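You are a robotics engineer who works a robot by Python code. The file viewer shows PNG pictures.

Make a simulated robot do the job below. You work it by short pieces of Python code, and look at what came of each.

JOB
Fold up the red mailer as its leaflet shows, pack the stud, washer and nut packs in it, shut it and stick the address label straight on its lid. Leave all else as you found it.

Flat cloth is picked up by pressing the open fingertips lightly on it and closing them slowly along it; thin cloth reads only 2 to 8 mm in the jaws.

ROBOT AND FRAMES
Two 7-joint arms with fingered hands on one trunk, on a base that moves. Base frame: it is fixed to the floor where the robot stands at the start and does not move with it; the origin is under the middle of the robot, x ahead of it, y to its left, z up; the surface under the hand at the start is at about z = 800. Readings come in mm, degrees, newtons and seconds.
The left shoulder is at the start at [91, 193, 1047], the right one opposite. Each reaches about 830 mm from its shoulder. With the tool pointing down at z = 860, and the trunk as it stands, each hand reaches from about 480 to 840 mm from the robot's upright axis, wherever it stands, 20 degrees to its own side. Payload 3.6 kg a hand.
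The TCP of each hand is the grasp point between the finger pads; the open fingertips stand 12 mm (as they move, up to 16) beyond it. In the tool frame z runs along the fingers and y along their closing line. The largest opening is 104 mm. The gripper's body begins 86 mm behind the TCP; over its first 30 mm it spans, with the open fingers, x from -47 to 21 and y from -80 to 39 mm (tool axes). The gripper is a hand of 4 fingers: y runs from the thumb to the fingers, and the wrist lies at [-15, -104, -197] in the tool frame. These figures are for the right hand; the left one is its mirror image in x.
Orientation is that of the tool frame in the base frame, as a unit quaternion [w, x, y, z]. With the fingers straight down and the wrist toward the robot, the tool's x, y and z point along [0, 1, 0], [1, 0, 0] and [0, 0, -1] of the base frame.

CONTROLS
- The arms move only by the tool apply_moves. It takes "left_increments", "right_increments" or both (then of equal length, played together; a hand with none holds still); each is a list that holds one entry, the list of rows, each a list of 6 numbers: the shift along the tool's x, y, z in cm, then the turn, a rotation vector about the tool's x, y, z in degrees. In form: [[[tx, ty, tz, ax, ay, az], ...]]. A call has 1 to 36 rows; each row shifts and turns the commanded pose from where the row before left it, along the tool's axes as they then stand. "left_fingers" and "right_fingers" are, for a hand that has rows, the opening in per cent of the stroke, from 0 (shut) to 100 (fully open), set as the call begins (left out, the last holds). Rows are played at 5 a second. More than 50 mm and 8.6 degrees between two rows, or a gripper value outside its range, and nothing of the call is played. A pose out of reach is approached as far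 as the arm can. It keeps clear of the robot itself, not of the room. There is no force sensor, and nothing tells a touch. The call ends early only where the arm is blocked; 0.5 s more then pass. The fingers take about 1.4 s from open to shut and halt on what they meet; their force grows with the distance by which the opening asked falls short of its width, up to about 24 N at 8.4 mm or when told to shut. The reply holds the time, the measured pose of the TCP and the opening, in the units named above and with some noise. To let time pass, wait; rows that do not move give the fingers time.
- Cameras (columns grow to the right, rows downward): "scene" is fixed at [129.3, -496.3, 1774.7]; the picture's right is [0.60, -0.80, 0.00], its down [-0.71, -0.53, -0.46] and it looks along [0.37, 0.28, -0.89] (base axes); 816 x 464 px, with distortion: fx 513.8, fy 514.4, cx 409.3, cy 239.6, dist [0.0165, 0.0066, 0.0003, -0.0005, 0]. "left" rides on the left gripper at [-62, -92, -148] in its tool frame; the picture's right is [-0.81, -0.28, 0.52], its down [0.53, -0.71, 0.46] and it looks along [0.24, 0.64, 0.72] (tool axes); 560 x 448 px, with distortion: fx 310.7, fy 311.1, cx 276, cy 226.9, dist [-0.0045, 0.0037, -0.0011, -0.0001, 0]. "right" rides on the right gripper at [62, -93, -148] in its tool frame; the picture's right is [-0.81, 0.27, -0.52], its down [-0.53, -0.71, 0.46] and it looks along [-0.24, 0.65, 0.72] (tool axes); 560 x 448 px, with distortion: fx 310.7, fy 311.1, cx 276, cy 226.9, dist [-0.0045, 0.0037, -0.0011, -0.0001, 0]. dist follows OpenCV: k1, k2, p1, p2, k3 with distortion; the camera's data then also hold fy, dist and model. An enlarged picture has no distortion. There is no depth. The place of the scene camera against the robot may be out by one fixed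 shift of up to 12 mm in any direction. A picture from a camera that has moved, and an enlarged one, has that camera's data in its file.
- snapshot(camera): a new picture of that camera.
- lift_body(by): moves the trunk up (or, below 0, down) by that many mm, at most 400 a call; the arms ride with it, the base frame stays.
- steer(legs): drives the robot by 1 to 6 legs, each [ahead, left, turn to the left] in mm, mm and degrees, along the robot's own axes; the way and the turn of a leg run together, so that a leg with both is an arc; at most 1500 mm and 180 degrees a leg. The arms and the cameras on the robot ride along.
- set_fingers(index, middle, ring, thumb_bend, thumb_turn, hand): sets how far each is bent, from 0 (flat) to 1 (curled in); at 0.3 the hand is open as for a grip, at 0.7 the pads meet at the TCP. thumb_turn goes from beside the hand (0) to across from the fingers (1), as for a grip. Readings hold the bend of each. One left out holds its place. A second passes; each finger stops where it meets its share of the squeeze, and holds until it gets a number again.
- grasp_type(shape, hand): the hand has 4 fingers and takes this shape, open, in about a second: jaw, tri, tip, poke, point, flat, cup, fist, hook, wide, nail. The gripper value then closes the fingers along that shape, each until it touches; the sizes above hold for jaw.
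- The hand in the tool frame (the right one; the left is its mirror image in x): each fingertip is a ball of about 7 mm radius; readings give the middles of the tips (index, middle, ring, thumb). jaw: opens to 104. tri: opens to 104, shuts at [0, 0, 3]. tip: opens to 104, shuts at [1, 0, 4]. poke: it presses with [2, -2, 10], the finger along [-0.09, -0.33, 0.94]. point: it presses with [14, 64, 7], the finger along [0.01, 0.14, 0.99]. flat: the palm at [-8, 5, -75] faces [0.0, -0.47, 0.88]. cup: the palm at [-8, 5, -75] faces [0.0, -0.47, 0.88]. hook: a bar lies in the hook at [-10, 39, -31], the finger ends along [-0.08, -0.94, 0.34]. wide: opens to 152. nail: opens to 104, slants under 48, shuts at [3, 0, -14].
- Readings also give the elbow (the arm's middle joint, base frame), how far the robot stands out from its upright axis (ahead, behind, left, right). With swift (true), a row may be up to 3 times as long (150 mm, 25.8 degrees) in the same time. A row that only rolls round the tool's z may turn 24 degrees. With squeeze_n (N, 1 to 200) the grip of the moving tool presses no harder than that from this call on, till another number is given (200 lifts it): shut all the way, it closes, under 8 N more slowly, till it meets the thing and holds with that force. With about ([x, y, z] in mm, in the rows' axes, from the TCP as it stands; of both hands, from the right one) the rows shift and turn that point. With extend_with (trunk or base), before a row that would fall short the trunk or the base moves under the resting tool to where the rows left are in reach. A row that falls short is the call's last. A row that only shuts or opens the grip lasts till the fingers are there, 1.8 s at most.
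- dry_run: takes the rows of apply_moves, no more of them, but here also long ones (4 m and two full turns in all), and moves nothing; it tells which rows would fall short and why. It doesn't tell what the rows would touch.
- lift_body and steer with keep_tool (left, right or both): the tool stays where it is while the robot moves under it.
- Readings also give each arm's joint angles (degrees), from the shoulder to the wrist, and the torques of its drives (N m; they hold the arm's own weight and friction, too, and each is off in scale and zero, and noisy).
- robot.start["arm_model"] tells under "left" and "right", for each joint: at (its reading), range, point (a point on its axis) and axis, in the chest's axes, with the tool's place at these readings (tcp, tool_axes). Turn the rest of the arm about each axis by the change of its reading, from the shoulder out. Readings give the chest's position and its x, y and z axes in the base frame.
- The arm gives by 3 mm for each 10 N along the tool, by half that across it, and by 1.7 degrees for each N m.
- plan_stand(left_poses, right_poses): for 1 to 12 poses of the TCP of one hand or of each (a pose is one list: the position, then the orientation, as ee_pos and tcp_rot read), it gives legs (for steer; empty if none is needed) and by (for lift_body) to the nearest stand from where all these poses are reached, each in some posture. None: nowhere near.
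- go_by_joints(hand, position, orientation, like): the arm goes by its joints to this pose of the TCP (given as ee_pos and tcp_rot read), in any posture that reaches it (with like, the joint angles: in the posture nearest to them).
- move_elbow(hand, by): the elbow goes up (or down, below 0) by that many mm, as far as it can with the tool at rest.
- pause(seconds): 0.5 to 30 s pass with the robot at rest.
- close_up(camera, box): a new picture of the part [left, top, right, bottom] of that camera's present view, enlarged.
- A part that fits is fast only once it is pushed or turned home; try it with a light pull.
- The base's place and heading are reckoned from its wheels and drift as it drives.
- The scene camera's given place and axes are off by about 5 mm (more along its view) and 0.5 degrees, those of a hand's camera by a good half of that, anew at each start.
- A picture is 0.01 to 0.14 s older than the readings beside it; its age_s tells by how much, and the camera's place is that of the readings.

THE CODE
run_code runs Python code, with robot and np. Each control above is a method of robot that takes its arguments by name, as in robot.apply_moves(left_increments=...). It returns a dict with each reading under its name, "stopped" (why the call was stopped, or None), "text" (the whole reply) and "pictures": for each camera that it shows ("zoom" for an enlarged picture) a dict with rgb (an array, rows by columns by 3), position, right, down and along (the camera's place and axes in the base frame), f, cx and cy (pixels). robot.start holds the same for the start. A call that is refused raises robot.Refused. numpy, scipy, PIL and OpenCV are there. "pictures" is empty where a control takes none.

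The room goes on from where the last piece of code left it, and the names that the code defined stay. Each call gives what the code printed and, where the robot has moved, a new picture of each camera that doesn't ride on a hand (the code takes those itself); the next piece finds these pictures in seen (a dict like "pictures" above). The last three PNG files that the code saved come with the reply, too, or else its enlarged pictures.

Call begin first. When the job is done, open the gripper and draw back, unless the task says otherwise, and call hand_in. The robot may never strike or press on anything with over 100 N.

Request:
begin()

```text
The code runs in /workdir/runs/start0.
clock: 0.0
left_ee_pos: [571.5, 131.0, 1059.2]
left_tcp_rot: [0.0, 0.707, 0.708, 0.0]
left_grip_width: 103.9
left_shape: jaw
left_bend: [0.3, 0.3, 0.3, 0.3, 0.97]
left_fingertips: [[-5.9, 58.2, 3.1], [10.6, 58.8, 3.4], [27.4, 60.3, 0.3], [0.0, -59.0, 1.7]]
left_joint angles: [122.1, 29.1, -43.3, 99.2, 56.1, -115.2, 47.7]
left_joint torques: [17.51, 1.46, 4.62, 2.35, -0.42, 0.27, -0.06]
left_elbow: [373.7, 327.8, 1052.6]
right_ee_pos: [407.2, -265.1, 1029.6]
right_tcp_rot: [0.001, 0.706, 0.708, 0.0]
right_grip_width: 103.9
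right_shape: jaw
right_bend: [0.3, 0.3, 0.3, 0.3, 0.97]
right_fingertips: [[6.0, 58.3, 2.8], [-11.9, 58.4, 3.6], [-28.3, 58.7, 0.0], [0.3, -59.4, 2.1]]
right_joint angles: [104.2, 65.3, -18.8, 133.9, 84.5, -115.2, 53.3]
right_joint torques: [8.66, 3.41, 4.78, -1.59, -0.47, 0.6, -0.01]
right_elbow: [231.9, -472.3, 1022.1]
trunk travel left (down, up): [-275.0, 261.0]
robot x, y, heading: [-1.1, 0.9, 0.3]
stands out: [648.0, 288.0, 404.0, 549.0]
chest position: [74.4, -0.4, 1057.1]
chest axes: [[0.8142, 0.0, -0.5806], [0.0, 1.0, 0.0], [0.5806, 0.0, 0.8142]]
at 0 s; pictures: scene
```

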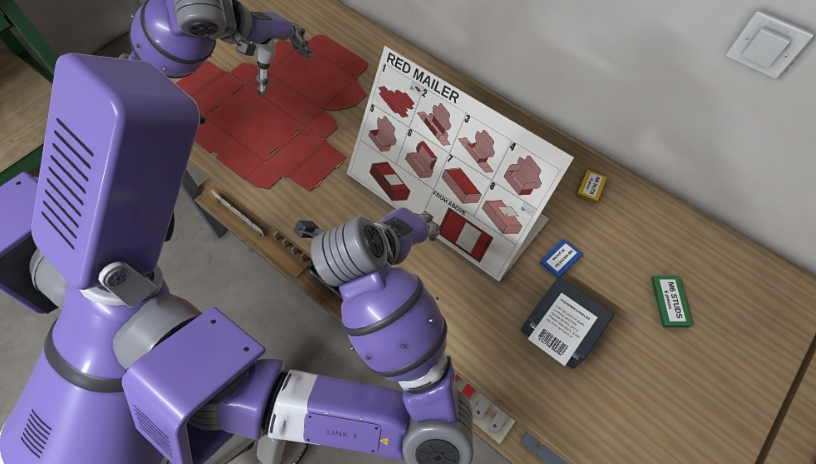

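```python
from PIL import Image
import time
def save(p,name):
    Image.fromarray(p['rgb']).save(name)
r=robot.close_up(camera='scene',box=[340,40,580,285]); save(r['pictures']['zoom'],'a.png')
print({k:v for k,v in r['pictures']['zoom'].items() if k!='rgb'}, r['pictures']['zoom']['rgb'].shape)
r=robot.snapshot(camera='left'); save(r['pictures']['left'],'b.png')
r=robot.snapshot(camera='right'); save(r['pictures']['right'],'c.png')
print(robot.start.keys())
print(robot.start['arm_model'])
```

```text
{'position': array([ 129.3, -496.3, 1774.7]), 'right': array([ 0.6036, -0.7973,  0.    ]), 'down': array([-0.7059, -0.5344, -0.4648]), 'along': array([ 0.3706,  0.2806, -0.8854]), 'f': 965.7, 'cx': 312.8, 'cy': 373.7, 'age_s': 0.093} (459, 816, 3)
dict_keys(['stopped', 'text', 'clock', 'left_ee_pos', 'left_tcp_rot', 'left_grip_width', 'left_shape', 'left_bend', 'left_fingertips', 'left_joint angles', 'left_joint torques', 'left_elbow', 'right_ee_pos', 'right_tcp_rot', 'right_grip_width', 'right_shape', 'right_bend', 'right_fingertips', 'right_joint angles', 'right_joint torques', 'right_elbow', 'trunk travel left (down, up)', 'robot x, y, heading', 'stands out', 'chest position', 'chest axes', 'pictures', 'arm_model'])
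{'left': {'at': [122.12, 29.09, -43.28, 99.24, 56.14, -115.17, 47.7], 'range': [[-66.0, 170.0], [-23.0, 147.0], [-147.0, 147.0], [2.0, 144.0], [-164.0, 164.0], [-115.0, 115.0], [-172.0, 172.0]], 'point': [[20.0, 124.6, 0.0], [20.0, 192.6, 0.0], [89.3, 238.1, 43.5], [247.9, 326.8, 168.1], [248.2, 276.4, 250.5], [204.7, 145.3, 389.4], [257.2, 145.3, 372.8]], 'axis': [[0.0, -1.0, 0.0], [-0.5316, 0.0, 0.847], [-0.7401, -0.4862, -0.4645], [0.6643, -0.6361, -0.3925], [0.2221, 0.6693, -0.709], [-0.2225, -0.6732, -0.7052], [-0.9536, -0.0001, 0.301]], 'slides': [False, False, False, False, False, False, False], 'tcp': [404.3, 130.3, 289.4], 'tool_axes': [[-0.0001, 1.0, -0.0001], [0.8143, 0.0002, 0.5805], [0.5805, 0.0, -0.8143]]}, 'right': {'at': [104.25, 65.27, -18.82, 133.89, 84.54, -115.17, 53.31], 'range': [[-66.0, 170.0], [-23.0, 147.0], [-147.0, 147.0], [2.0, 144.0], [-164.0, 164.0], [-115.0, 115.0], [-172.0, 172.0]], 'point': [[20.0, -124.6, 0.0], [20.0, -192.6, 0.0], [58.0, -277.6, 9.6], [148.0, -472.1, 61.0], [135.0, -421.4, 142.3], [87.2, -279.0, 268.0], [139.7, -279.1, 251.5]], 'axis': [[0.0, -1.0, 0.0], [0.2461, 0.0, -0.9692], [0.4055, -0.9083, 0.103], [-0.9127, -0.396, 0.1012], [-0.2443, 0.727, 0.6417], [0.2393, -0.5961, 0.7664], [0.9544, -0.0007, -0.2985]], 'slides': [False, False, False, False, False, False, False], 'tcp': [287.0, -264.2, 168.5], 'tool_axes': [[0.0001, 1.0, -0.0019], [0.8128, 0.001, 0.5825], [0.5825, -0.0016, -0.8128]]}}
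at 0 s; pictures: a.png, b.png, c.png
```

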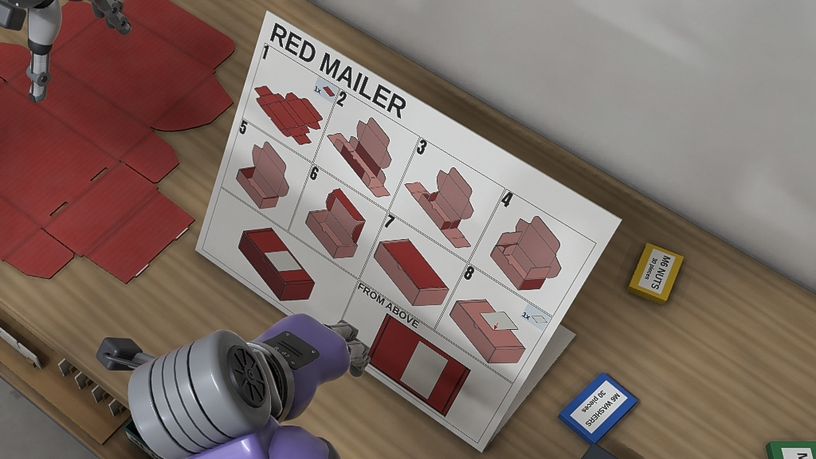

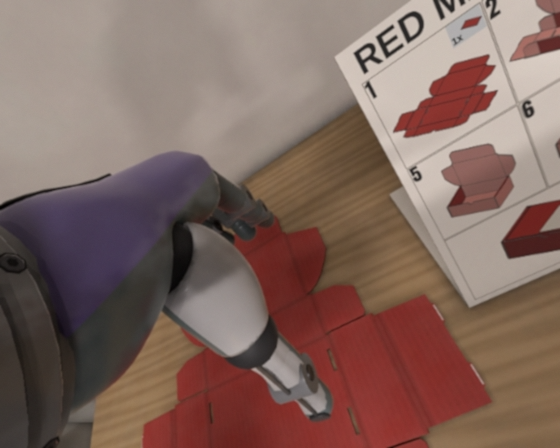

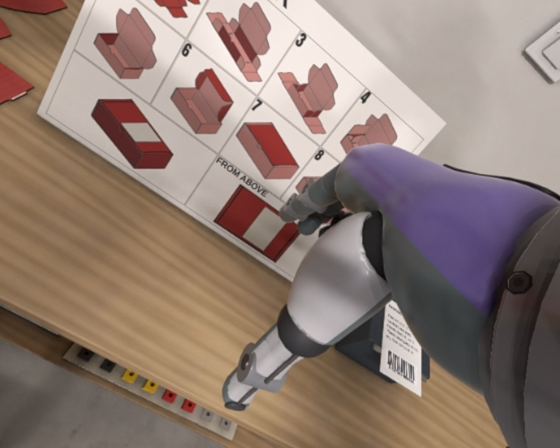

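```python
r=robot.close_up(camera='scene',box=[360,55,496,150]); save(r['pictures']['zoom'],'a.png')
r=robot.close_up(camera='scene',box=[440,115,576,215]); save(r['pictures']['zoom'],'b.png')
r=robot.close_up(camera='scene',box=[350,110,486,205]); save(r['pictures']['zoom'],'c.png')
```

```text
at 0 s; pictures: a.png, b.png, c.png
```

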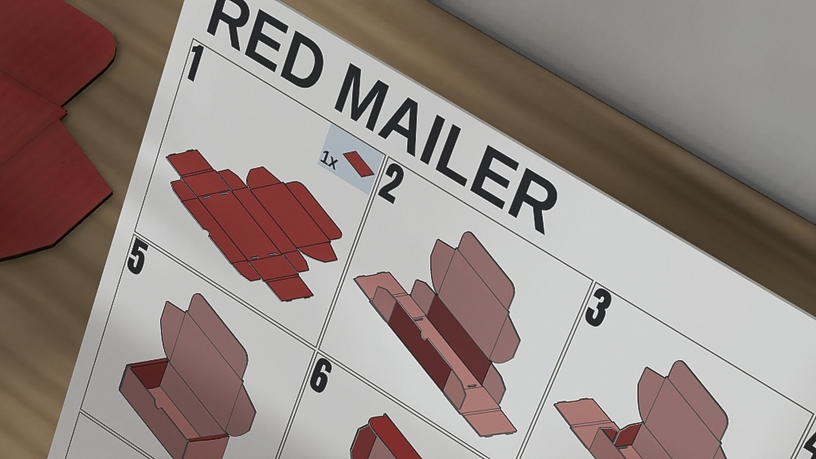

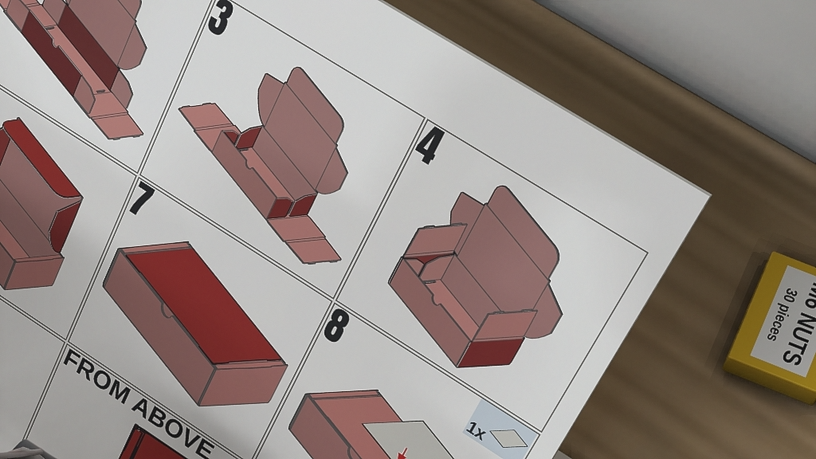

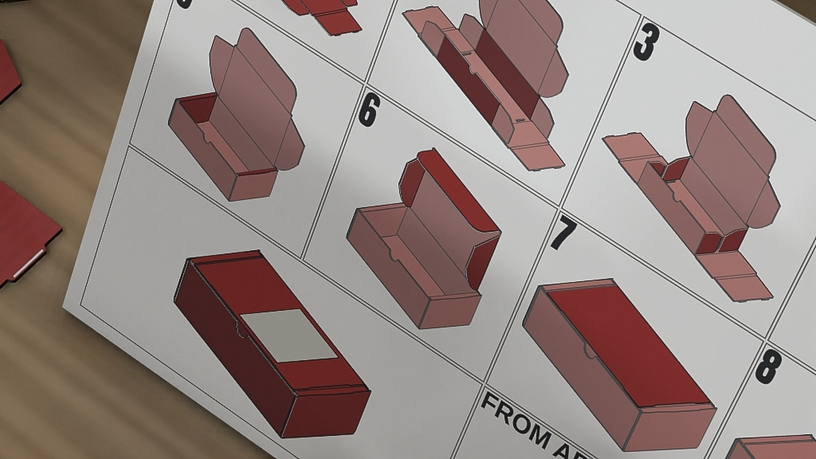

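```python
r=robot.close_up(camera='right',box=[185,0,345,140]); save(r['pictures']['zoom'],'a.png')
r=robot.close_up(camera='right',box=[80,0,250,180]); save(r['pictures']['zoom'],'b.png')
r=robot.close_up(camera='left',box=[380,10,540,220]); save(r['pictures']['zoom'],'c.png')
```

```text
at 0 s; pictures: a.png, b.png, c.png
```

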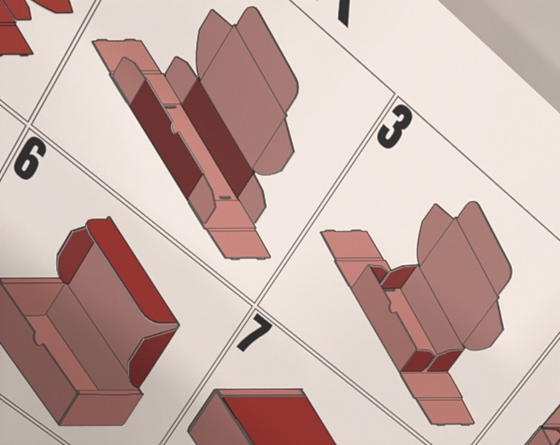

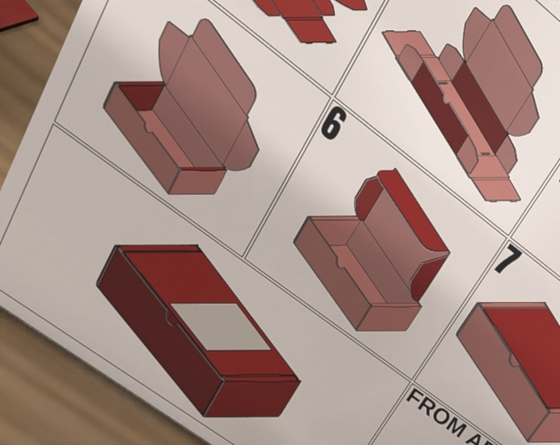

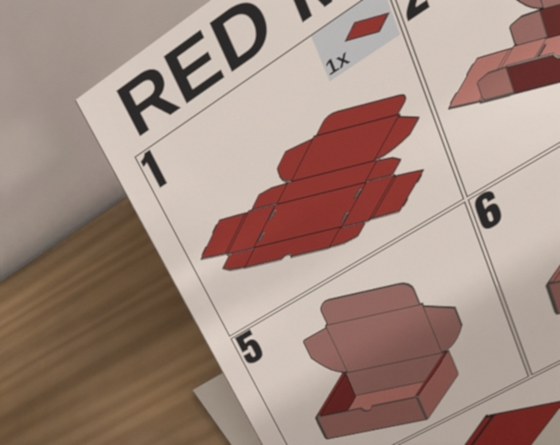

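```python
lib = r'''
import numpy as np, cv2, time
from PIL import Image
from scipy.spatial.transform import Rotation as Rot, Slerp
np.set_printoptions(precision=2,suppress=True,linewidth=160)
def A(*a): 
    return np.array(a[0] if len(a)==1 else a,float)
def unit(v):
    v=np.array(v,float); return v/np.linalg.norm(v)
def q2R(q): return Rot.from_quat([q[1],q[2],q[3],q[0]]).as_matrix()
def R2q(R):
    q=Rot.from_matrix(R).as_quat(); return [float(q[3]),float(q[0]),float(q[1]),float(q[2])]
def rot(ax,deg): return Rot.from_rotvec(unit(ax)*np.radians(deg)).as_matrix()
def Rx(d): return rot([1,0,0],d)
def Ry(d): return rot([0,1,0],d)
def Rz(d): return rot([0,0,1],d)
RD=np.array([[0,1,0],[1,0,0],[0,0,-1]],float).T
def save(p,name):
    Image.fromarray(p['rgb'] if isinstance(p,dict) else p).save(name)
def camK(p):
    fx=p['f']; fy=p.get('fy',fx)
    return np.array([[fx,0,p['cx']],[0,fy,p['cy']],[0,0,1.]]), np.array(p.get('dist',[0,0,0,0,0]),float)
def camR(p):
    M=np.array([p['right'],p['down'],p['along']],float)
    U,S,Vt=np.linalg.svd(M); return U@Vt
def proj(p,X):
    X=np.asarray(X,float); sh=X.shape[:-1]; X=X.reshape(-1,3)
    K,d=camK(p); c=(X-np.array(p['position']))@camR(p).T
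    z=np.where(c[:,2]>1,c[:,2],np.nan)
    x=c[:,0]/z; y=c[:,1]/z; r2=x*x+y*y
    k=1+d[0]*r2+d[1]*r2**2+d[4]*r2**3
    xd=x*k+2*d[2]*x*y+d[3]*(r2+2*x*x); yd=y*k+d[2]*(r2+2*y*y)+2*d[3]*x*y
    return np.stack([K[0,0]*xd+K[0,2],K[1,1]*yd+K[1,2]],-1).reshape(sh+(2,))
def ray(p,uv):
    K,d=camK(p); n=cv2.undistortPoints(np.array(uv,float).reshape(-1,1,2),K,d).reshape(-1,2)
    v=np.c_[n,np.ones(len(n))]@camR(p); v/=np.linalg.norm(v,axis=1)[:,None]
    return v[0] if np.ndim(uv)==1 else v
def onz(p,uv,z):
    v=ray(p,uv); o=np.array(p['position'])
    t=(z-o[2])/v[...,2]
    return o+v*np.asarray(t)[...,None]
def tri(obs):
    M=np.zeros((3,3)); b=np.zeros(3)
    for p,uv in obs:
        v=ray(p,uv); P=np.eye(3)-np.outer(v,v); M+=P; b+=P@np.array(p['position'])
    X=np.linalg.solve(M,b)
    res=[np.linalg.norm(np.cross(X-np.array(p['position']),ray(p,uv))) for p,uv in obs]
    return X,np.array(res)
def ortho(p,x0,x1,y0,y1,z,s=2,grid=50):
    # picture: up = +x, left = +y
    xs=np.arange(x1,x0,-1/s); ys=np.arange(y1,y0,-1/s)
    Y,X=np.meshgrid(ys,xs)
    uv=proj(p,np.stack([X,Y,np.full_like(X,z)],-1)); uv=np.nan_to_num(uv,nan=-10).astype(np.float32)
    im=cv2.remap(p['rgb'],uv[...,0],uv[...,1],cv2.INTER_CUBIC)
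    if grid:
        im=np.ascontiguousarray(im); ov=im.copy()
        for x in range(int(np.ceil(x0/grid))*grid,int(x1)+1,grid):
            r=int(round((x1-x)*s)); cv2.line(ov,(0,r),(im.shape[1],r),(0,255,255),1)
        for y in range(int(np.ceil(y0/grid))*grid,int(y1)+1,grid):
            c=int(round((y1-y)*s)); cv2.line(ov,(c,0),(c,im.shape[0]),(0,255,255),1)
        im=cv2.addWeighted(ov,0.3,im,0.7,0)
        for x in range(int(np.ceil(x0/grid))*grid,int(x1)+1,grid):
            r=int(round((x1-x)*s)); cv2.putText(im,str(x),(2,r-2),0,0.4,(255,255,0),1)
        for y in range(int(np.ceil(y0/grid))*grid,int(y1)+1,grid):
            c=int(round((y1-y)*s)); cv2.putText(im,str(y),(c+2,12),0,0.4,(255,255,0),1)
    return im
'''
open('lib.py','w').write(lib); exec(lib)
sc=robot.snapshot(camera='scene')['pictures']['scene']
print({k:v for k,v in sc.items() if k!='rgb'})
save(ortho(sc,200,1000,-900,600,800,s=0.8,grid=100),'a.png')
print(robot.pause(seconds=0.5)['text'])
```

```text
{'position': array([ 129.3, -496.3, 1774.7]), 'right': array([ 0.6, -0.8,  0. ]), 'down': array([-0.71, -0.53, -0.46]), 'along': array([ 0.37,  0.28, -0.89]), 'f': 513.8, 'cx': 409.3, 'cy': 239.6, 'fy': 514.4, 'dist': array([ 0.02,  0.01,  0.  , -0.  ,  0.  ]), 'model': 'radial', 'age_s': 0.093}
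clock: 0.5
left_ee_pos: [571.6, 131.1, 1059.2]
left_tcp_rot: [0.0, 0.707, 0.708, 0.0]
left_grip_width: 103.9
left_shape: jaw
left_bend: [0.3, 0.3, 0.3, 0.3, 0.97]
left_fingertips: [[-5.9, 58.2, 3.1], [10.6, 58.8, 3.4], [27.4, 60.3, 0.3], [0.0, -59.0, 1.7]]
left_joint angles: [122.1, 29.1, -43.3, 99.2, 56.1, -115.2, 47.7]
left_joint torques: [17.68, 1.5, 4.41, 2.65, -0.38, 0.28, -0.06]
left_elbow: [373.7, 327.8, 1052.6]
right_ee_pos: [407.2, -265.2, 1029.6]
right_tcp_rot: [0.001, 0.706, 0.708, 0.0]
right_grip_width: 103.9
right_shape: jaw
right_bend: [0.3, 0.3, 0.3, 0.3, 0.97]
right_fingertips: [[6.0, 58.3, 2.8], [-11.9, 58.4, 3.6], [-28.3, 58.7, 0.0], [0.3, -59.4, 2.1]]
right_joint angles: [104.3, 65.3, -18.8, 133.9, 84.5, -115.2, 53.3]
right_joint torques: [8.59, 3.38, 4.74, -1.59, -0.48, 0.6, -0.01]
right_elbow: [231.9, -472.3, 1022.1]
trunk travel left (down, up): [-275.0, 261.0]
robot x, y, heading: [-1.1, 0.9, 0.3]
stands out: [648.0, 288.0, 404.0, 549.0]
chest position: [74.4, -0.4, 1057.1]
chest axes: [[0.8142, 0.0, -0.5806], [0.0, 1.0, 0.0], [0.5806, 0.0, 0.8142]]
at 1 s; pictures: scene, a.png
```

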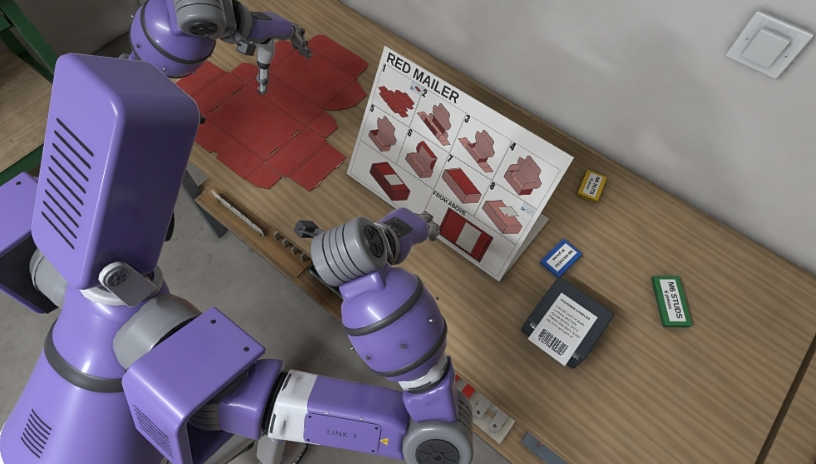

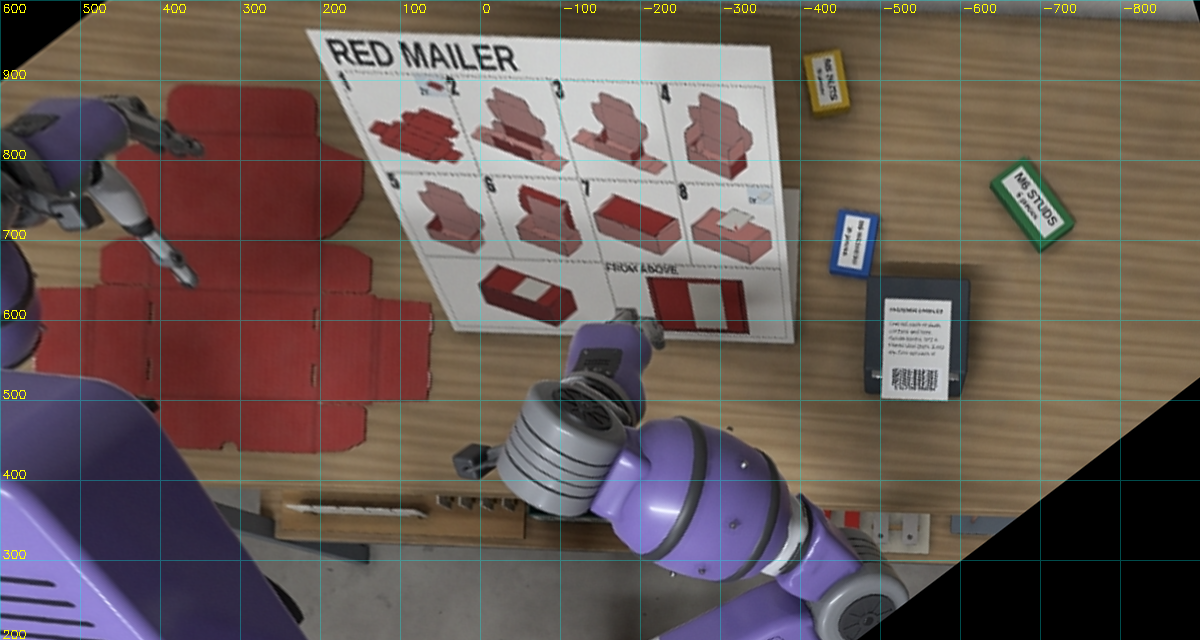

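```python
lib2 = r'''
ST={}
CMD={}
LOG=[]
def upd(r):
    for k,v in r.items():
        if k not in('pictures','text'): ST[k]=v
    return r
def meas(h): return A(ST[h+'_ee_pos']), q2R(ST[h+'_tcp_rot'])
def sync(h=None):
    for k in ([h] if h else ['left','right']): CMD[k]=meas(k)
def tips(h):
    p,R=meas(h); return p+A(ST[h+'_fingertips'])@R.T
def ang(R1,R2): return np.degrees(np.linalg.norm(Rot.from_matrix(R1.T@R2).as_rotvec()))
def interp(p0,R0,p1,R1,step,astep,n=None):
    if n is None: n=max(1,int(np.ceil(max(np.linalg.norm(p1-p0)/step,ang(R0,R1)/astep)-1e-6)))
    rv=Rot.from_matrix(R0.T@R1).as_rotvec()
    return [(p0+(p1-p0)*i/n,R0@Rot.from_rotvec(rv*i/n).as_matrix()) for i in range(1,n+1)]
def torows(p0,R0,poses):
    rows=[]
    for p,R in poses:
        rows.append([float(x) for x in np.r_[R0.T@(p-p0)/10,np.degrees(Rot.from_matrix(R0.T@R).as_rotvec())]])
        p0,R0=p,R
    return rows
def dense(h,wps,step=30,astep=7):
    p0,R0=CMD[h]; out=[]
    for w in wps:
        p,R=w[0],w[1]
        p=p0 if p is None else A(p); R=R0 if R is None else R
        out+=interp(p0,R0,p,R,step,astep); p0,R0=p,R
    return out
def status(h):
    p,R=meas(h); pc,Rc=CMD[h]
    print(f"{h}: p={p} err={p-pc} aerr={ang(R,Rc):.1f} w={ST[h+'_grip_width']} q={np.round(A(ST[h+'_joint angles']))} t={ST['clock']}")
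def play(left=None,right=None,lf=None,rf=None,quiet=False,**kw):
    P={'left':left,'right':right}
    n=max(len(v) for v in P.values() if v)
    for h in P:
        if P[h]: P[h]=list(P[h])+[P[h][-1]]*(n-len(P[h]))
    ok=True
    for i in range(0,n,36):
        args=dict(kw)
        for h,f in(('left',lf),('right',rf)):
            if P[h]:
                args[h+'_increments']=[torows(*CMD[h],P[h][i:i+36])]
                if f is not None and i==0: args[h+'_fingers']=f
        r=upd(robot.apply_moves(**args)); LOG.append(r['text'])
        for h in P:
            if P[h]: CMD[h]=P[h][i:i+36][-1]
        if r['stopped']:
            print('STOPPED:',r['stopped']); ok=False
            for h in P:
                if P[h]: status(h); sync(h)
            break
    if not quiet and ok:
        for h in P:
            if P[h]: status(h)
    return ok
def go(h,p=None,R=None,f=None,step=30,astep=7,**kw):
    return path(h,[(p,R)],f,step,astep,**kw)
def path(h,wps,f=None,step=30,astep=7,**kw):
    P=dense(h,wps,step,astep)
    return play(**{h:P,h[0]+'f':f},**kw)
def rel(h,d,**kw): return go(h,CMD[h][0]+A(d),**kw)
def dry(h,wps):
    P=[(A(w[0]),w[1]) for w in wps]
    r=robot.dry_run(**{h+'_increments':[torows(*CMD[h],P)]}); print(r['text']); return r
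def snap(c,name=None):
    p=robot.snapshot(camera=c)['pictures'][c]
    if name: save(p,name)
    return p
def zoom(c,box,name=None):
    p=robot.close_up(camera=c,box=[int(b) for b in box])['pictures']['zoom']
    if name: save(p,name)
    return p
AM=robot.start['arm_model']
def chest():
    return A(ST['chest position']),A(ST['chest axes']).T
def fk(h,q,ch=None):
    m=AM[h]; R=np.eye(3); t=np.zeros(3); pts=[]; axs=[]
    for i in range(7):
        a=unit(m['axis'][i]); o=A(m['point'][i])
        pts.append(R@o+t); axs.append(R@a)
        Ri=rot(a,q[i]-m['at'][i]); t=R@(o-Ri@o)+t; R=R@Ri
    c,C=ch or chest()
    return C@(R@A(m['tcp'])+t)+c, C@R@A(m['tool_axes']).T, np.array(pts)@C.T+c, np.array(axs)@C.T
def ik(h,p,R,q0=None,ch=None,it=80):
    q=A(ST[h+'_joint angles']) if q0 is None else A(q0); rg=A(AM[h]['range'])
    for k in range(it):
        pp,RR,pts,axs=fk(h,q,ch)
        e=np.r_[(p-pp)/200,Rot.from_matrix(R@RR.T).as_rotvec()]
        if np.linalg.norm(e)<1e-3: break
        J=np.r_[np.cross(axs,pp-pts).T/200,axs.T]
        fr=np.ones(7)
        for _ in range(3):
            Jf=J*fr; dq=np.degrees(Jf.T@np.linalg.solve(Jf@Jf.T+0.003*np.eye(6),e))
            bad=((q>=rg[:,1]-1e-6)&(dq>0))|((q<=rg[:,0]+1e-6)&(dq<0))
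            if not bad.any(): break
            fr[bad]=0
        dq*=min(1,20/np.abs(dq).max()); q=np.clip(q+dq,rg[:,0],rg[:,1])
    return q,np.linalg.norm(e[:3])*200,np.degrees(np.linalg.norm(e[3:]))
'''
open('lib2.py','w').write(lib2); exec(lib2)
upd(robot.pause(seconds=0.5)); sync()
for h in CMD:
    p,R,pts,axs=fk(h,ST[h+'_joint angles']); print(h,p,R,pts,axs,sep='\n')
L0=snap('left'); R0p=snap('right'); sc=snap('scene')
print('leaflet TL',tri([(sc,(385,46)),(L0,(335,56))]))
print('leaflet BL',tri([(sc,(347,174)),(L0,(470,306)),(R0p,(38,115))]))
print('leaflet TR',tri([(sc,(574,156)),(R0p,(445,123))]))
zoom('scene',[150,20,380,200],'a.png');
zoom('scene',[0,0,300,260],'b.png');
zoom('scene',[500,160,720,380],'c.png');
```

```text
left
[ 571.76  130.24 1057.68]
[[-0.  1. -0.]
 [ 1.  0.  0.]
 [ 0. -0. -1.]]
[[  90.68  124.2  1045.49]
 [  90.68  192.2  1045.49]
 [ 172.35  237.71 1040.64]
 [ 373.82  326.44 1049.93]
 [ 422.    276.07 1116.8 ]
 [ 467.45  144.98 1255.09]
 [ 500.52  145.05 1211.06]]
[[ 0.   -1.    0.  ]
 [ 0.06  0.    1.  ]
 [-0.87 -0.49  0.05]
 [ 0.31 -0.64 -0.71]
 [-0.23  0.67 -0.71]
 [-0.59 -0.67 -0.44]
 [-0.6  -0.    0.8 ]]
right
[ 405.88 -264.92 1027.49]
[[-0.  1.  0.]
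 [ 1. -0. -0.]
 [-0.  0. -1.]]
[[  90.68 -125.   1045.49]
 [  90.68 -193.   1045.49]
 [ 127.14 -278.02 1031.23]
 [ 230.15 -472.58 1020.77]
 [ 266.83 -421.88 1094.49]
 [ 301.02 -279.47 1224.55]
 [ 334.17 -279.64 1180.62]]
[[ 0.   -1.    0.  ]
 [-0.36  0.   -0.93]
 [ 0.39 -0.91 -0.15]
 [-0.68 -0.4   0.61]
 [ 0.17  0.73  0.66]
 [ 0.64 -0.6   0.49]
 [ 0.6  -0.   -0.8 ]]
leaflet TL (array([ 730.39,   17.35, 1066.63]), array([3.29, 3.29]))
leaflet BL (array([581.88,  22.48, 805.93]), array([3.16, 1.53, 3.23]))
leaflet TR (array([ 721.26, -399.72, 1065.61]), array([2.04, 2.04]))
at 1 s; pictures: scene, a.png, b.png, c.png
```

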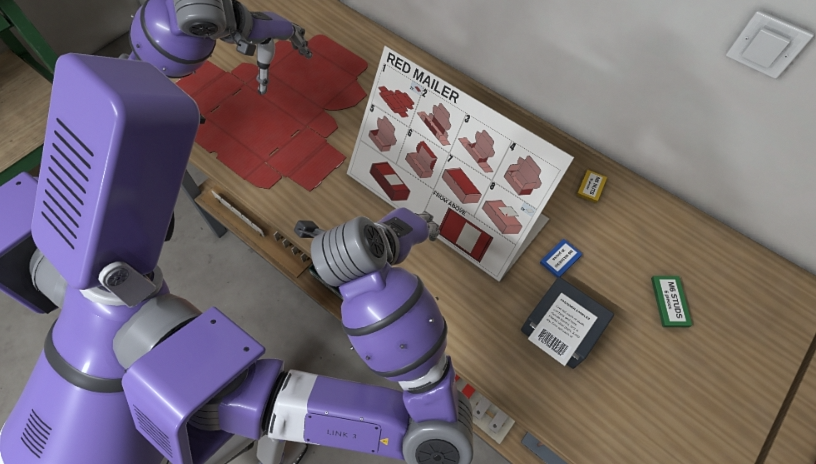

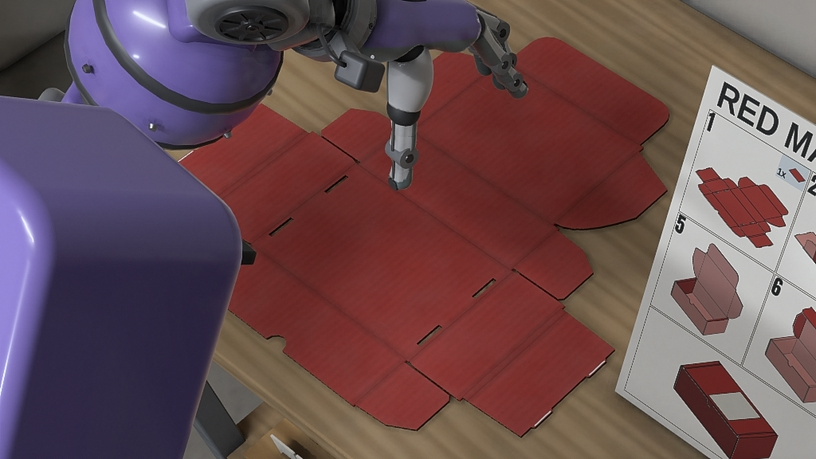

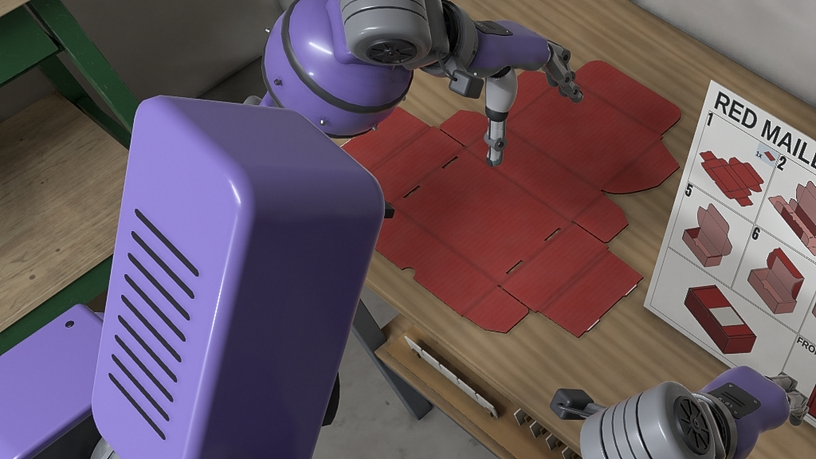

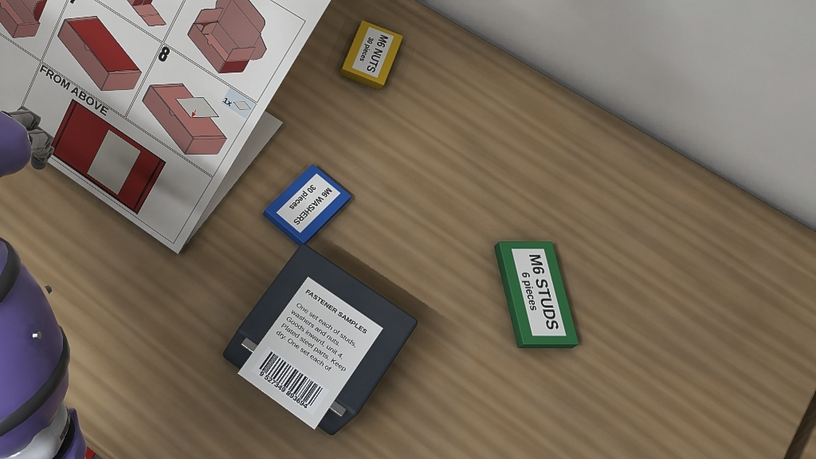

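```python
for uv,z in [((0,190),150),((0,190),300),((55,85),800),((55,85),300),((20,5),800),((5,40),800)]:
    print(uv,z,onz(sc,uv,z))
dry('left',[([480,330,1059],Rz(60)@RD)])
```

```text
(0, 190) 150 [  59.19 1353.95  150.  ]
(0, 190) 300 [  65.66 1183.12  300.  ]
(55, 85) 800 [349.96 785.54 800.  ]
(55, 85) 300 [ 463.16 1443.1   300.  ]
(20, 5) 800 [ 471.8  1108.49  800.  ]
(5, 40) 800 [ 367.78 1020.6   800.  ]
every row is in reach
left fingertips at the last pose, as now bent (base frame): [[515.0, 377.0, 1056.0], [501.0, 386.0, 1055.0], [486.0, 395.0, 1059.0], [451.0, 278.0, 1057.0]]
at 1 s; pictures: scene
```

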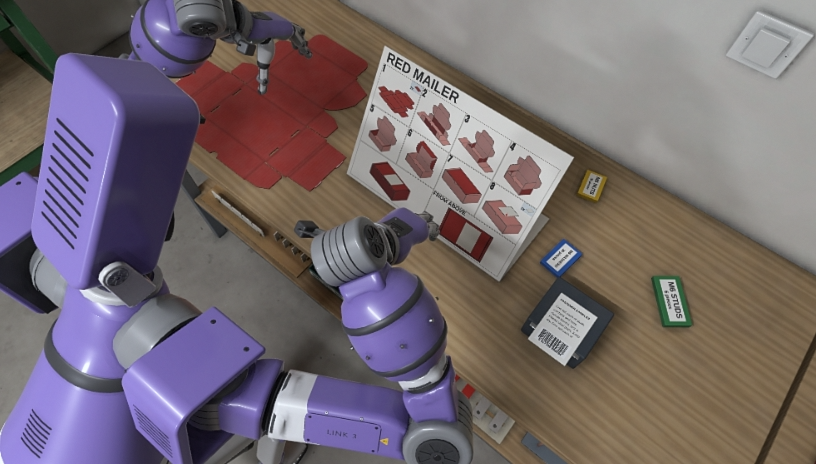

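```python
go('left',[500,400,1059],Rz(60)@RD)
L1=snap('left','a.png')
upd(robot.grasp_type(shape='fist',hand='left'))
L2=snap('left','b.png')
print(ST['left_fingertips'],ST['left_bend'])
```

```text
left: p=[ 500.4  400.2 1059.8] err=[0.4 0.2 0.8] aerr=0.4 w=103.9 q=[ 159.   66.  -92.  102.   70. -115.   83.] t=3.5
[[-6.0, -6.0, -52.9], [9.6, -8.5, -51.4], [24.0, -11.4, -56.9], [-21.1, 21.3, -19.8]] [0.97, 0.97, 0.96, 0.89, 0.64]
at 5 s; pictures: scene, a.png, b.png
```

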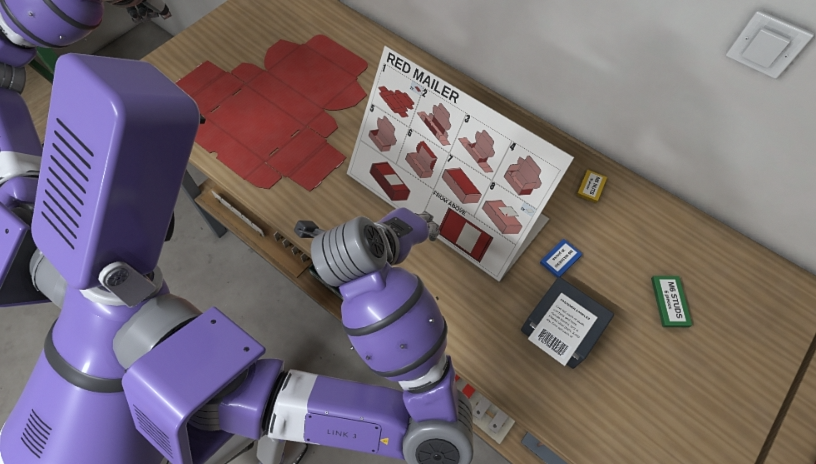

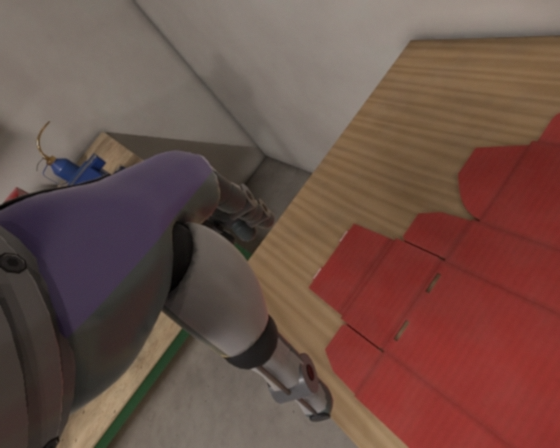

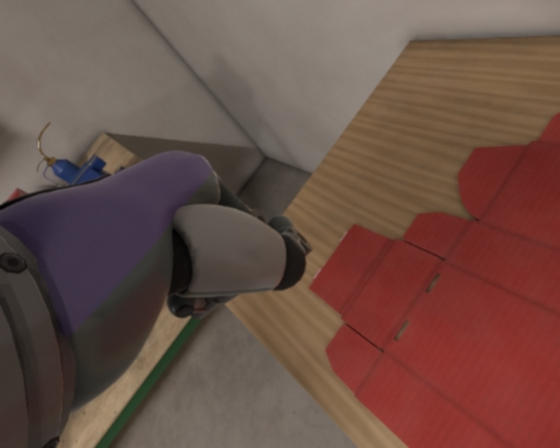

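```python
print('table corners',onz(L2,(410,41),800),onz(L2,(226,303),800))
print('rack',onz(L2,(105,131),800),onz(L2,(190,330),150),onz(L2,(100,447),150), onz(L2,(266,156),0))
# camera-centred pose helper
CAMP={'left':A(-62,-92,-148),'right':A(62,-93,-148)}
CAMR={'left':A([[-0.81,-0.28,0.52],[0.53,-0.71,0.46],[0.24,0.64,0.72]]),'right':A([[-0.81,0.27,-0.52],[-0.53,-0.71,0.46],[-0.24,0.65,0.72]])}
p,R=meas('left'); print(R.T@(A(L2['position'])-p), camR(L2)@R)
R=Ry(28)@RD
print(R, R@CAMR['left'].T)
dry('left',[([480,400,1059],R)])
```

```text
table corners [1015.06  652.84  800.  ] [409.12 667.08 800.  ]
rack [ 585.67 1834.4   800.  ] [  51.36 1360.67  150.  ] [-601.79 1412.07  150.  ] [1068.81 1837.6     0.  ]
[ -61.02  -93.95 -150.06] [[-0.81 -0.28  0.52]
 [ 0.53 -0.71  0.45]
 [ 0.24  0.64  0.73]]
[[ 0.    0.88 -0.47]
 [ 1.    0.    0.  ]
 [ 0.   -0.47 -0.88]] [[-0.49 -0.84  0.23]
 [-0.81  0.53  0.24]
 [-0.33 -0.07 -0.94]]
every row is in reach
left fingertips at the last pose, as now bent (base frame): [[500.0, 393.0, 1110.0], [498.0, 408.0, 1109.0], [497.0, 423.0, 1114.0], [508.0, 378.0, 1067.0]]
at 5 s; pictures: scene
```

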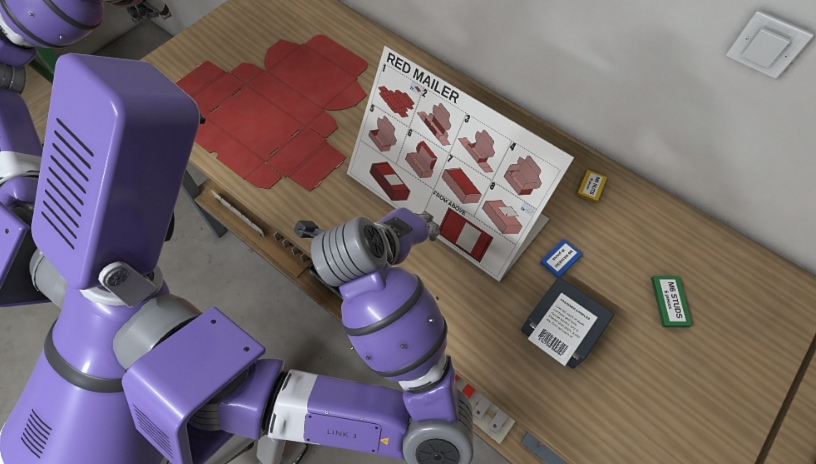

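```python
V=[]
go('left',[640,450,1080],Ry(20)@RD); V.append(snap('left','a.png'))
go('left',[500,520,900],Ry(0)@RD); V.append(snap('left','b.png'))
go('left',[480,280,880],Ry(0)@RD); V.append(snap('left','c.png'))
```

```text
left: p=[ 619.5  442.  1077. ] err=[-20.5  -8.   -3. ] aerr=9.0 w=96.0 q=[152.  32. -89.  14.  83. -96. -10.] t=7.2
left: p=[479.2 496.1 891.7] err=[-20.8 -23.9  -8.3] aerr=9.0 w=96.0 q=[133.  98. -90. 106.  77. -60.  20.] t=9.5
left: p=[496.1 256.4 865.6] err=[ 16.1 -23.6 -14.4] aerr=9.0 w=96.0 q=[131.  73. -95. 132.  54. -76.  72.] t=11.8
at 12 s; pictures: scene, a.png, b.png, c.png
```

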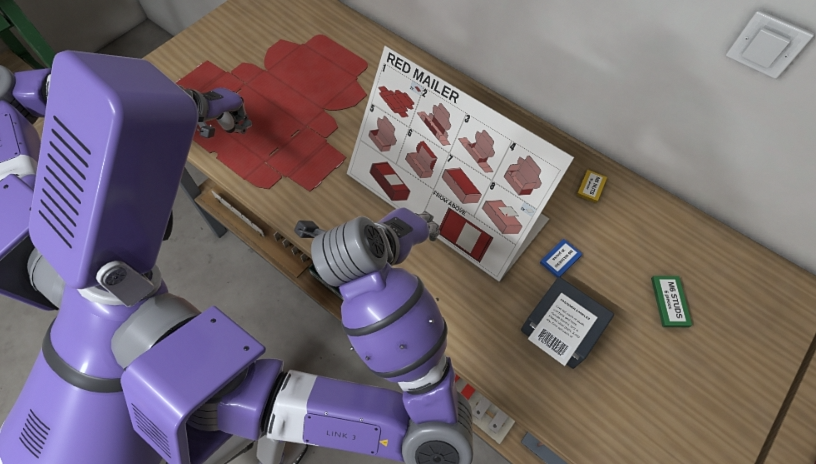

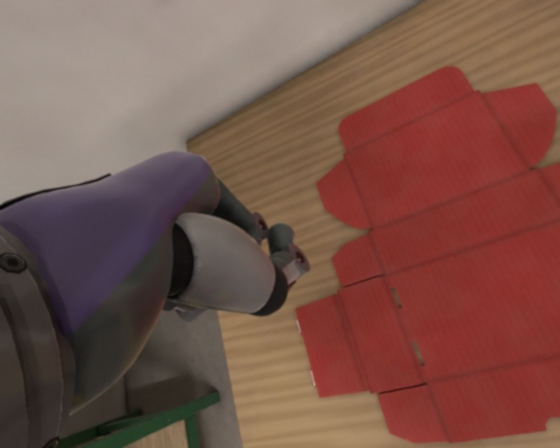

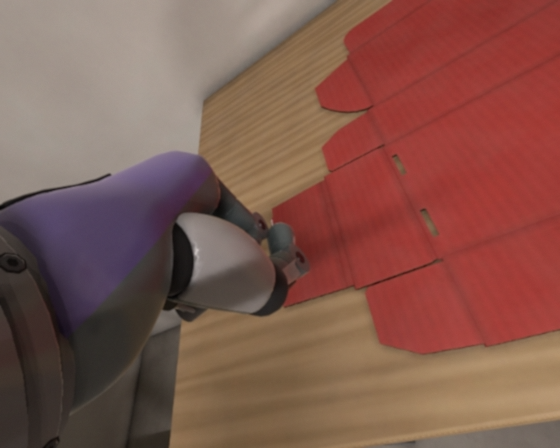

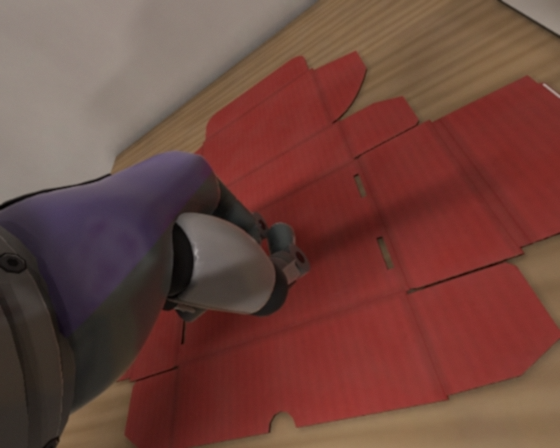

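```python
print(LOG[-3]); print('-----'); print(LOG[-1][-400:])
```

```text
clock: 7.2
left_ee_pos: [619.5, 442.0, 1077.0]
left_tcp_rot: [-0.104, 0.644, 0.75, -0.108]
left_grip_width: 96.0
left_shape: fist
left_bend: [1.0, 1.0, 1.0, 0.86, 0.85]
left_fingertips: [[-6.1, -5.6, -57.6], [9.1, -7.0, -58.7], [24.8, -10.1, -62.8], [-19.5, 18.4, -20.1]]
left_joint angles: [152.4, 31.8, -88.7, 14.3, 82.8, -96.4, -10.3]
left_joint torques: [18.96, -2.39, 0.71, 3.3, 0.05, 0.26, -0.02]
left_elbow: [337.9, 330.6, 1174.5]
left hand out of reach, approached as far as the arm can: row 8 (row 8: the arm is stretched; short by 6.0 mm and 2.0 degrees)
right_ee_pos: [406.9, -264.8, 1029.8]
right_tcp_rot: [0.002, 0.706, 0.708, 0.001]
right_grip_width: 103.9
right_shape: jaw
right_bend: [0.3, 0.3, 0.3, 0.3, 0.97]
right_fingertips: [[6.0, 58.3, 2.8], [-11.9, 58.4, 3.6], [-28.3, 58.7, 0.0], [0.3, -59.4, 2.1]]
right_joint angles: [104.0, 65.1, -18.6, 133.9, 84.4, -115.3, 53.3]
right_joint torques: [8.18, 3.96, 4.99, -1.71, -0.45, 0.67, -0.02]
right_elbow: [231.9, -472.3, 1022.1]
left joints allow a turn about the tool's z of: [0.0, -50.0]
trunk travel left (down, up): [-275.0, 261.0]
robot x, y, heading: [-1.1, 0.9, 0.3]
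stands out: [685.0, 288.0, 498.0, 549.0]
chest position: [74.0, -0.1, 1057.5]
chest axes: [[0.8146, -0.0001, -0.5801], [-0.0001, 1.0, -0.0003], [0.5801, 0.0003, 0.8146]]
-----
 torques: [8.51, 4.21, 4.95, -1.57, -0.45, 0.61, 0.0]
right_elbow: [227.2, -470.9, 1023.2]
left joints allow a turn about the tool's z of: [230.0, -100.0]
trunk travel left (down, up): [-275.0, 261.0]
robot x, y, heading: [-1.1, 0.9, 0.3]
stands out: [535.0, 288.0, 547.0, 550.0]
chest position: [74.2, -0.9, 1063.0]
chest axes: [[0.8163, 0.0, -0.5776], [-0.0001, 1.0, 0.0], [0.5776, 0.0001, 0.8163]]
at 12 s; pictures: none, as the robot has not moved
```

```python
lib3 = r'''
import re
class Short(Exception): pass
KEYS=('clock','left_','right_','trunk travel','robot x','stands out','chest ','at ','left joints allow','right joints allow')
def extra(t): return [l for l in t.split('\n') if l and not l.startswith(KEYS)]
def play(left=None,right=None,lf=None,rf=None,quiet=False,check=True,soft=False,**kw):
    P={'left':left,'right':right}
    n=max(len(v) for v in P.values() if v)
    for h in P:
        if P[h]: P[h]=list(P[h])+[P[h][-1]]*(n-len(P[h]))
    for i in range(0,n,36):
        args={}
        for h in P:
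            if P[h]: args[h+'_increments']=[torows(*CMD[h],P[h][i:i+36])]
        if check:
            d=robot.dry_run(**args)['text']
            if 'every row is in reach' not in d:
                raise Short('DRY: '+d)
        args.update(kw)
        for h,f in(('left',lf),('right',rf)):
            if P[h] and f is not None and i==0: args[h+'_fingers']=float(f)
        r=upd(robot.apply_moves(**args)); LOG.append(r['text'])
        for h in P:
            if P[h]: CMD[h]=P[h][i:i+36][-1]
        ex=extra(r['text'])
        if ex: print('NOTE:',ex)
        if r['stopped'] or any('out of reach' in e for e in ex):
            print('STOPPED:',r['stopped'])
            for h in P:
                if P[h]: status(h); sync(h)
            if soft: return False
            raise Short('stopped')
    if not quiet:
        for h in P:
            if P[h]: status(h)
    return True
def both(lw,rw,lf=None,rf=None,step=30,astep=7,**kw):
    L=[];Rr=[]; l0=CMD['left']; r0=CMD['right']
    for a,b in zip(lw,rw):
        a=(l0[0] if a[0] is None else A(a[0]), l0[1] if a[1] is None else a[1])
        b=(r0[0] if b[0] is None else A(b[0]), r0[1] if b[1] is None else b[1])
        n=max(len(interp(*l0,*a,step,astep)),len(interp(*r0,*b,step,astep)))
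        L+=interp(*l0,*a,step,astep,n); Rr+=interp(*r0,*b,step,astep,n); l0,r0=a,b
    return play(L,Rr,lf,rf,**kw)
def shape(h,s):
    r=upd(robot.grasp_type(shape=s,hand=h)); 
    if extra(r['text']): print(extra(r['text']))
def fing(h,**kw):
    r=upd(robot.set_fingers(hand=h,**kw))
    if extra(r['text']): print(extra(r['text']))
def wait(s=0.5): upd(robot.pause(seconds=s))
def tile(ims,name,cols=2):
    ims=[i['rgb'] if isinstance(i,dict) else i for i in ims]
    H=max(i.shape[0] for i in ims); W=max(i.shape[1] for i in ims); rows=(len(ims)+cols-1)//cols
    o=np.zeros((H*rows,W*cols,3),np.uint8)
    for k,i in enumerate(ims): o[(k//cols)*H:(k//cols)*H+i.shape[0],(k%cols)*W:(k%cols)*W+i.shape[1]]=i
    save(o,name)
'''
open('lib3.py','w').write(lib3); exec(lib3)
sync()
zoom('left',[380,230,560,374],'b.png'); zoom('left',[420,40,560,200],'c.png')
tile([ortho(V[0],400,930,30,680,803,s=1.2),ortho(seen['scene'],400,930,30,680,803,s=1.2)],'a.png')
```

```text
at 12 s; pictures: b.png, c.png, a.png
```

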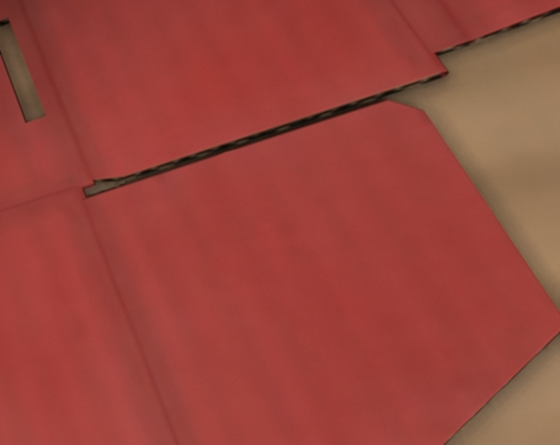

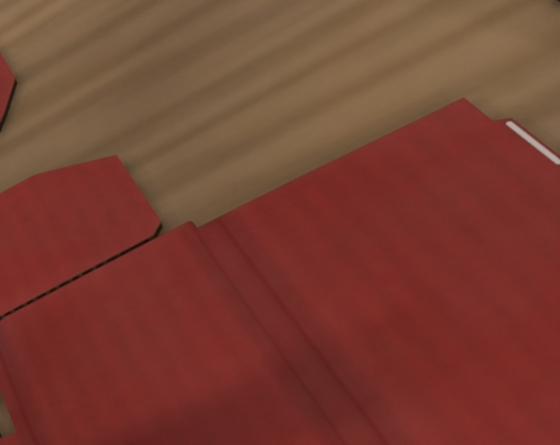

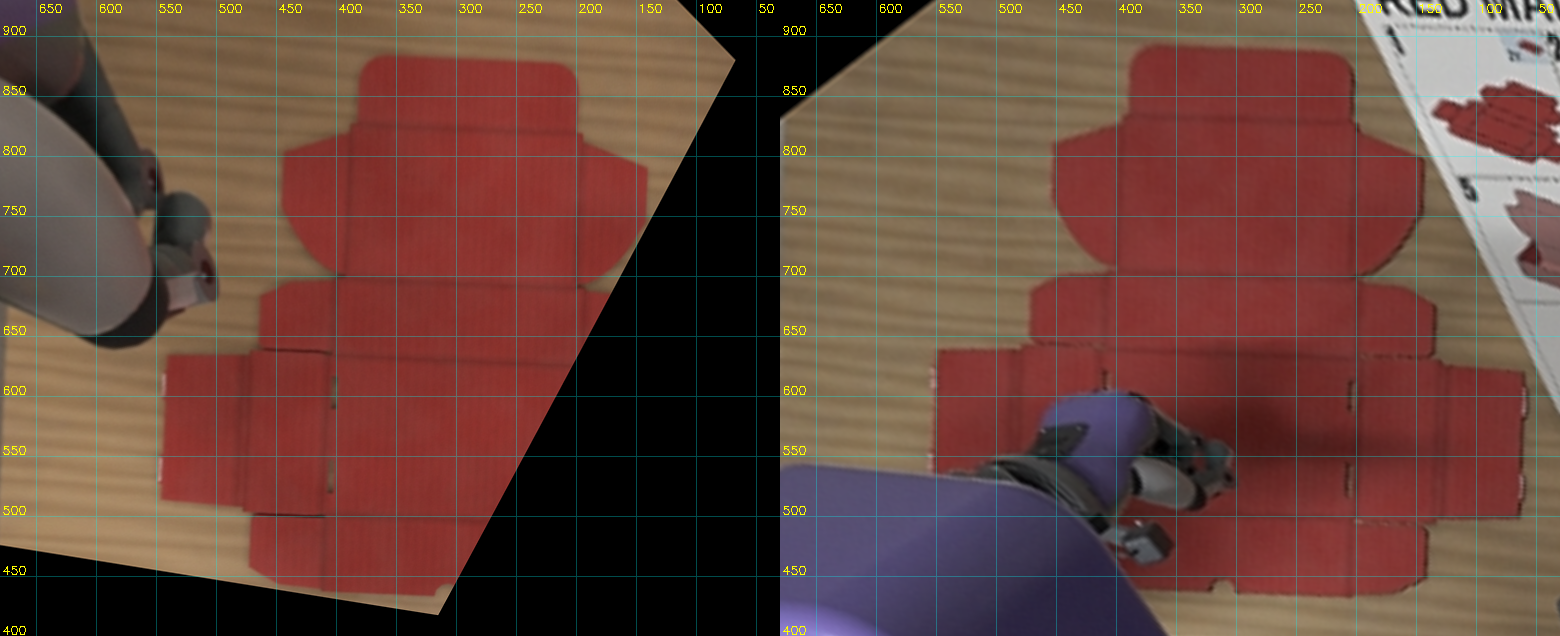

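```python
zoom('scene',[235,130,371,206],'a.png'); zoom('scene',[260,30,396,120],'b.png'); zoom('scene',[160,40,296,116],'c.png');
```

```text
at 12 s; pictures: a.png, b.png, c.png
```

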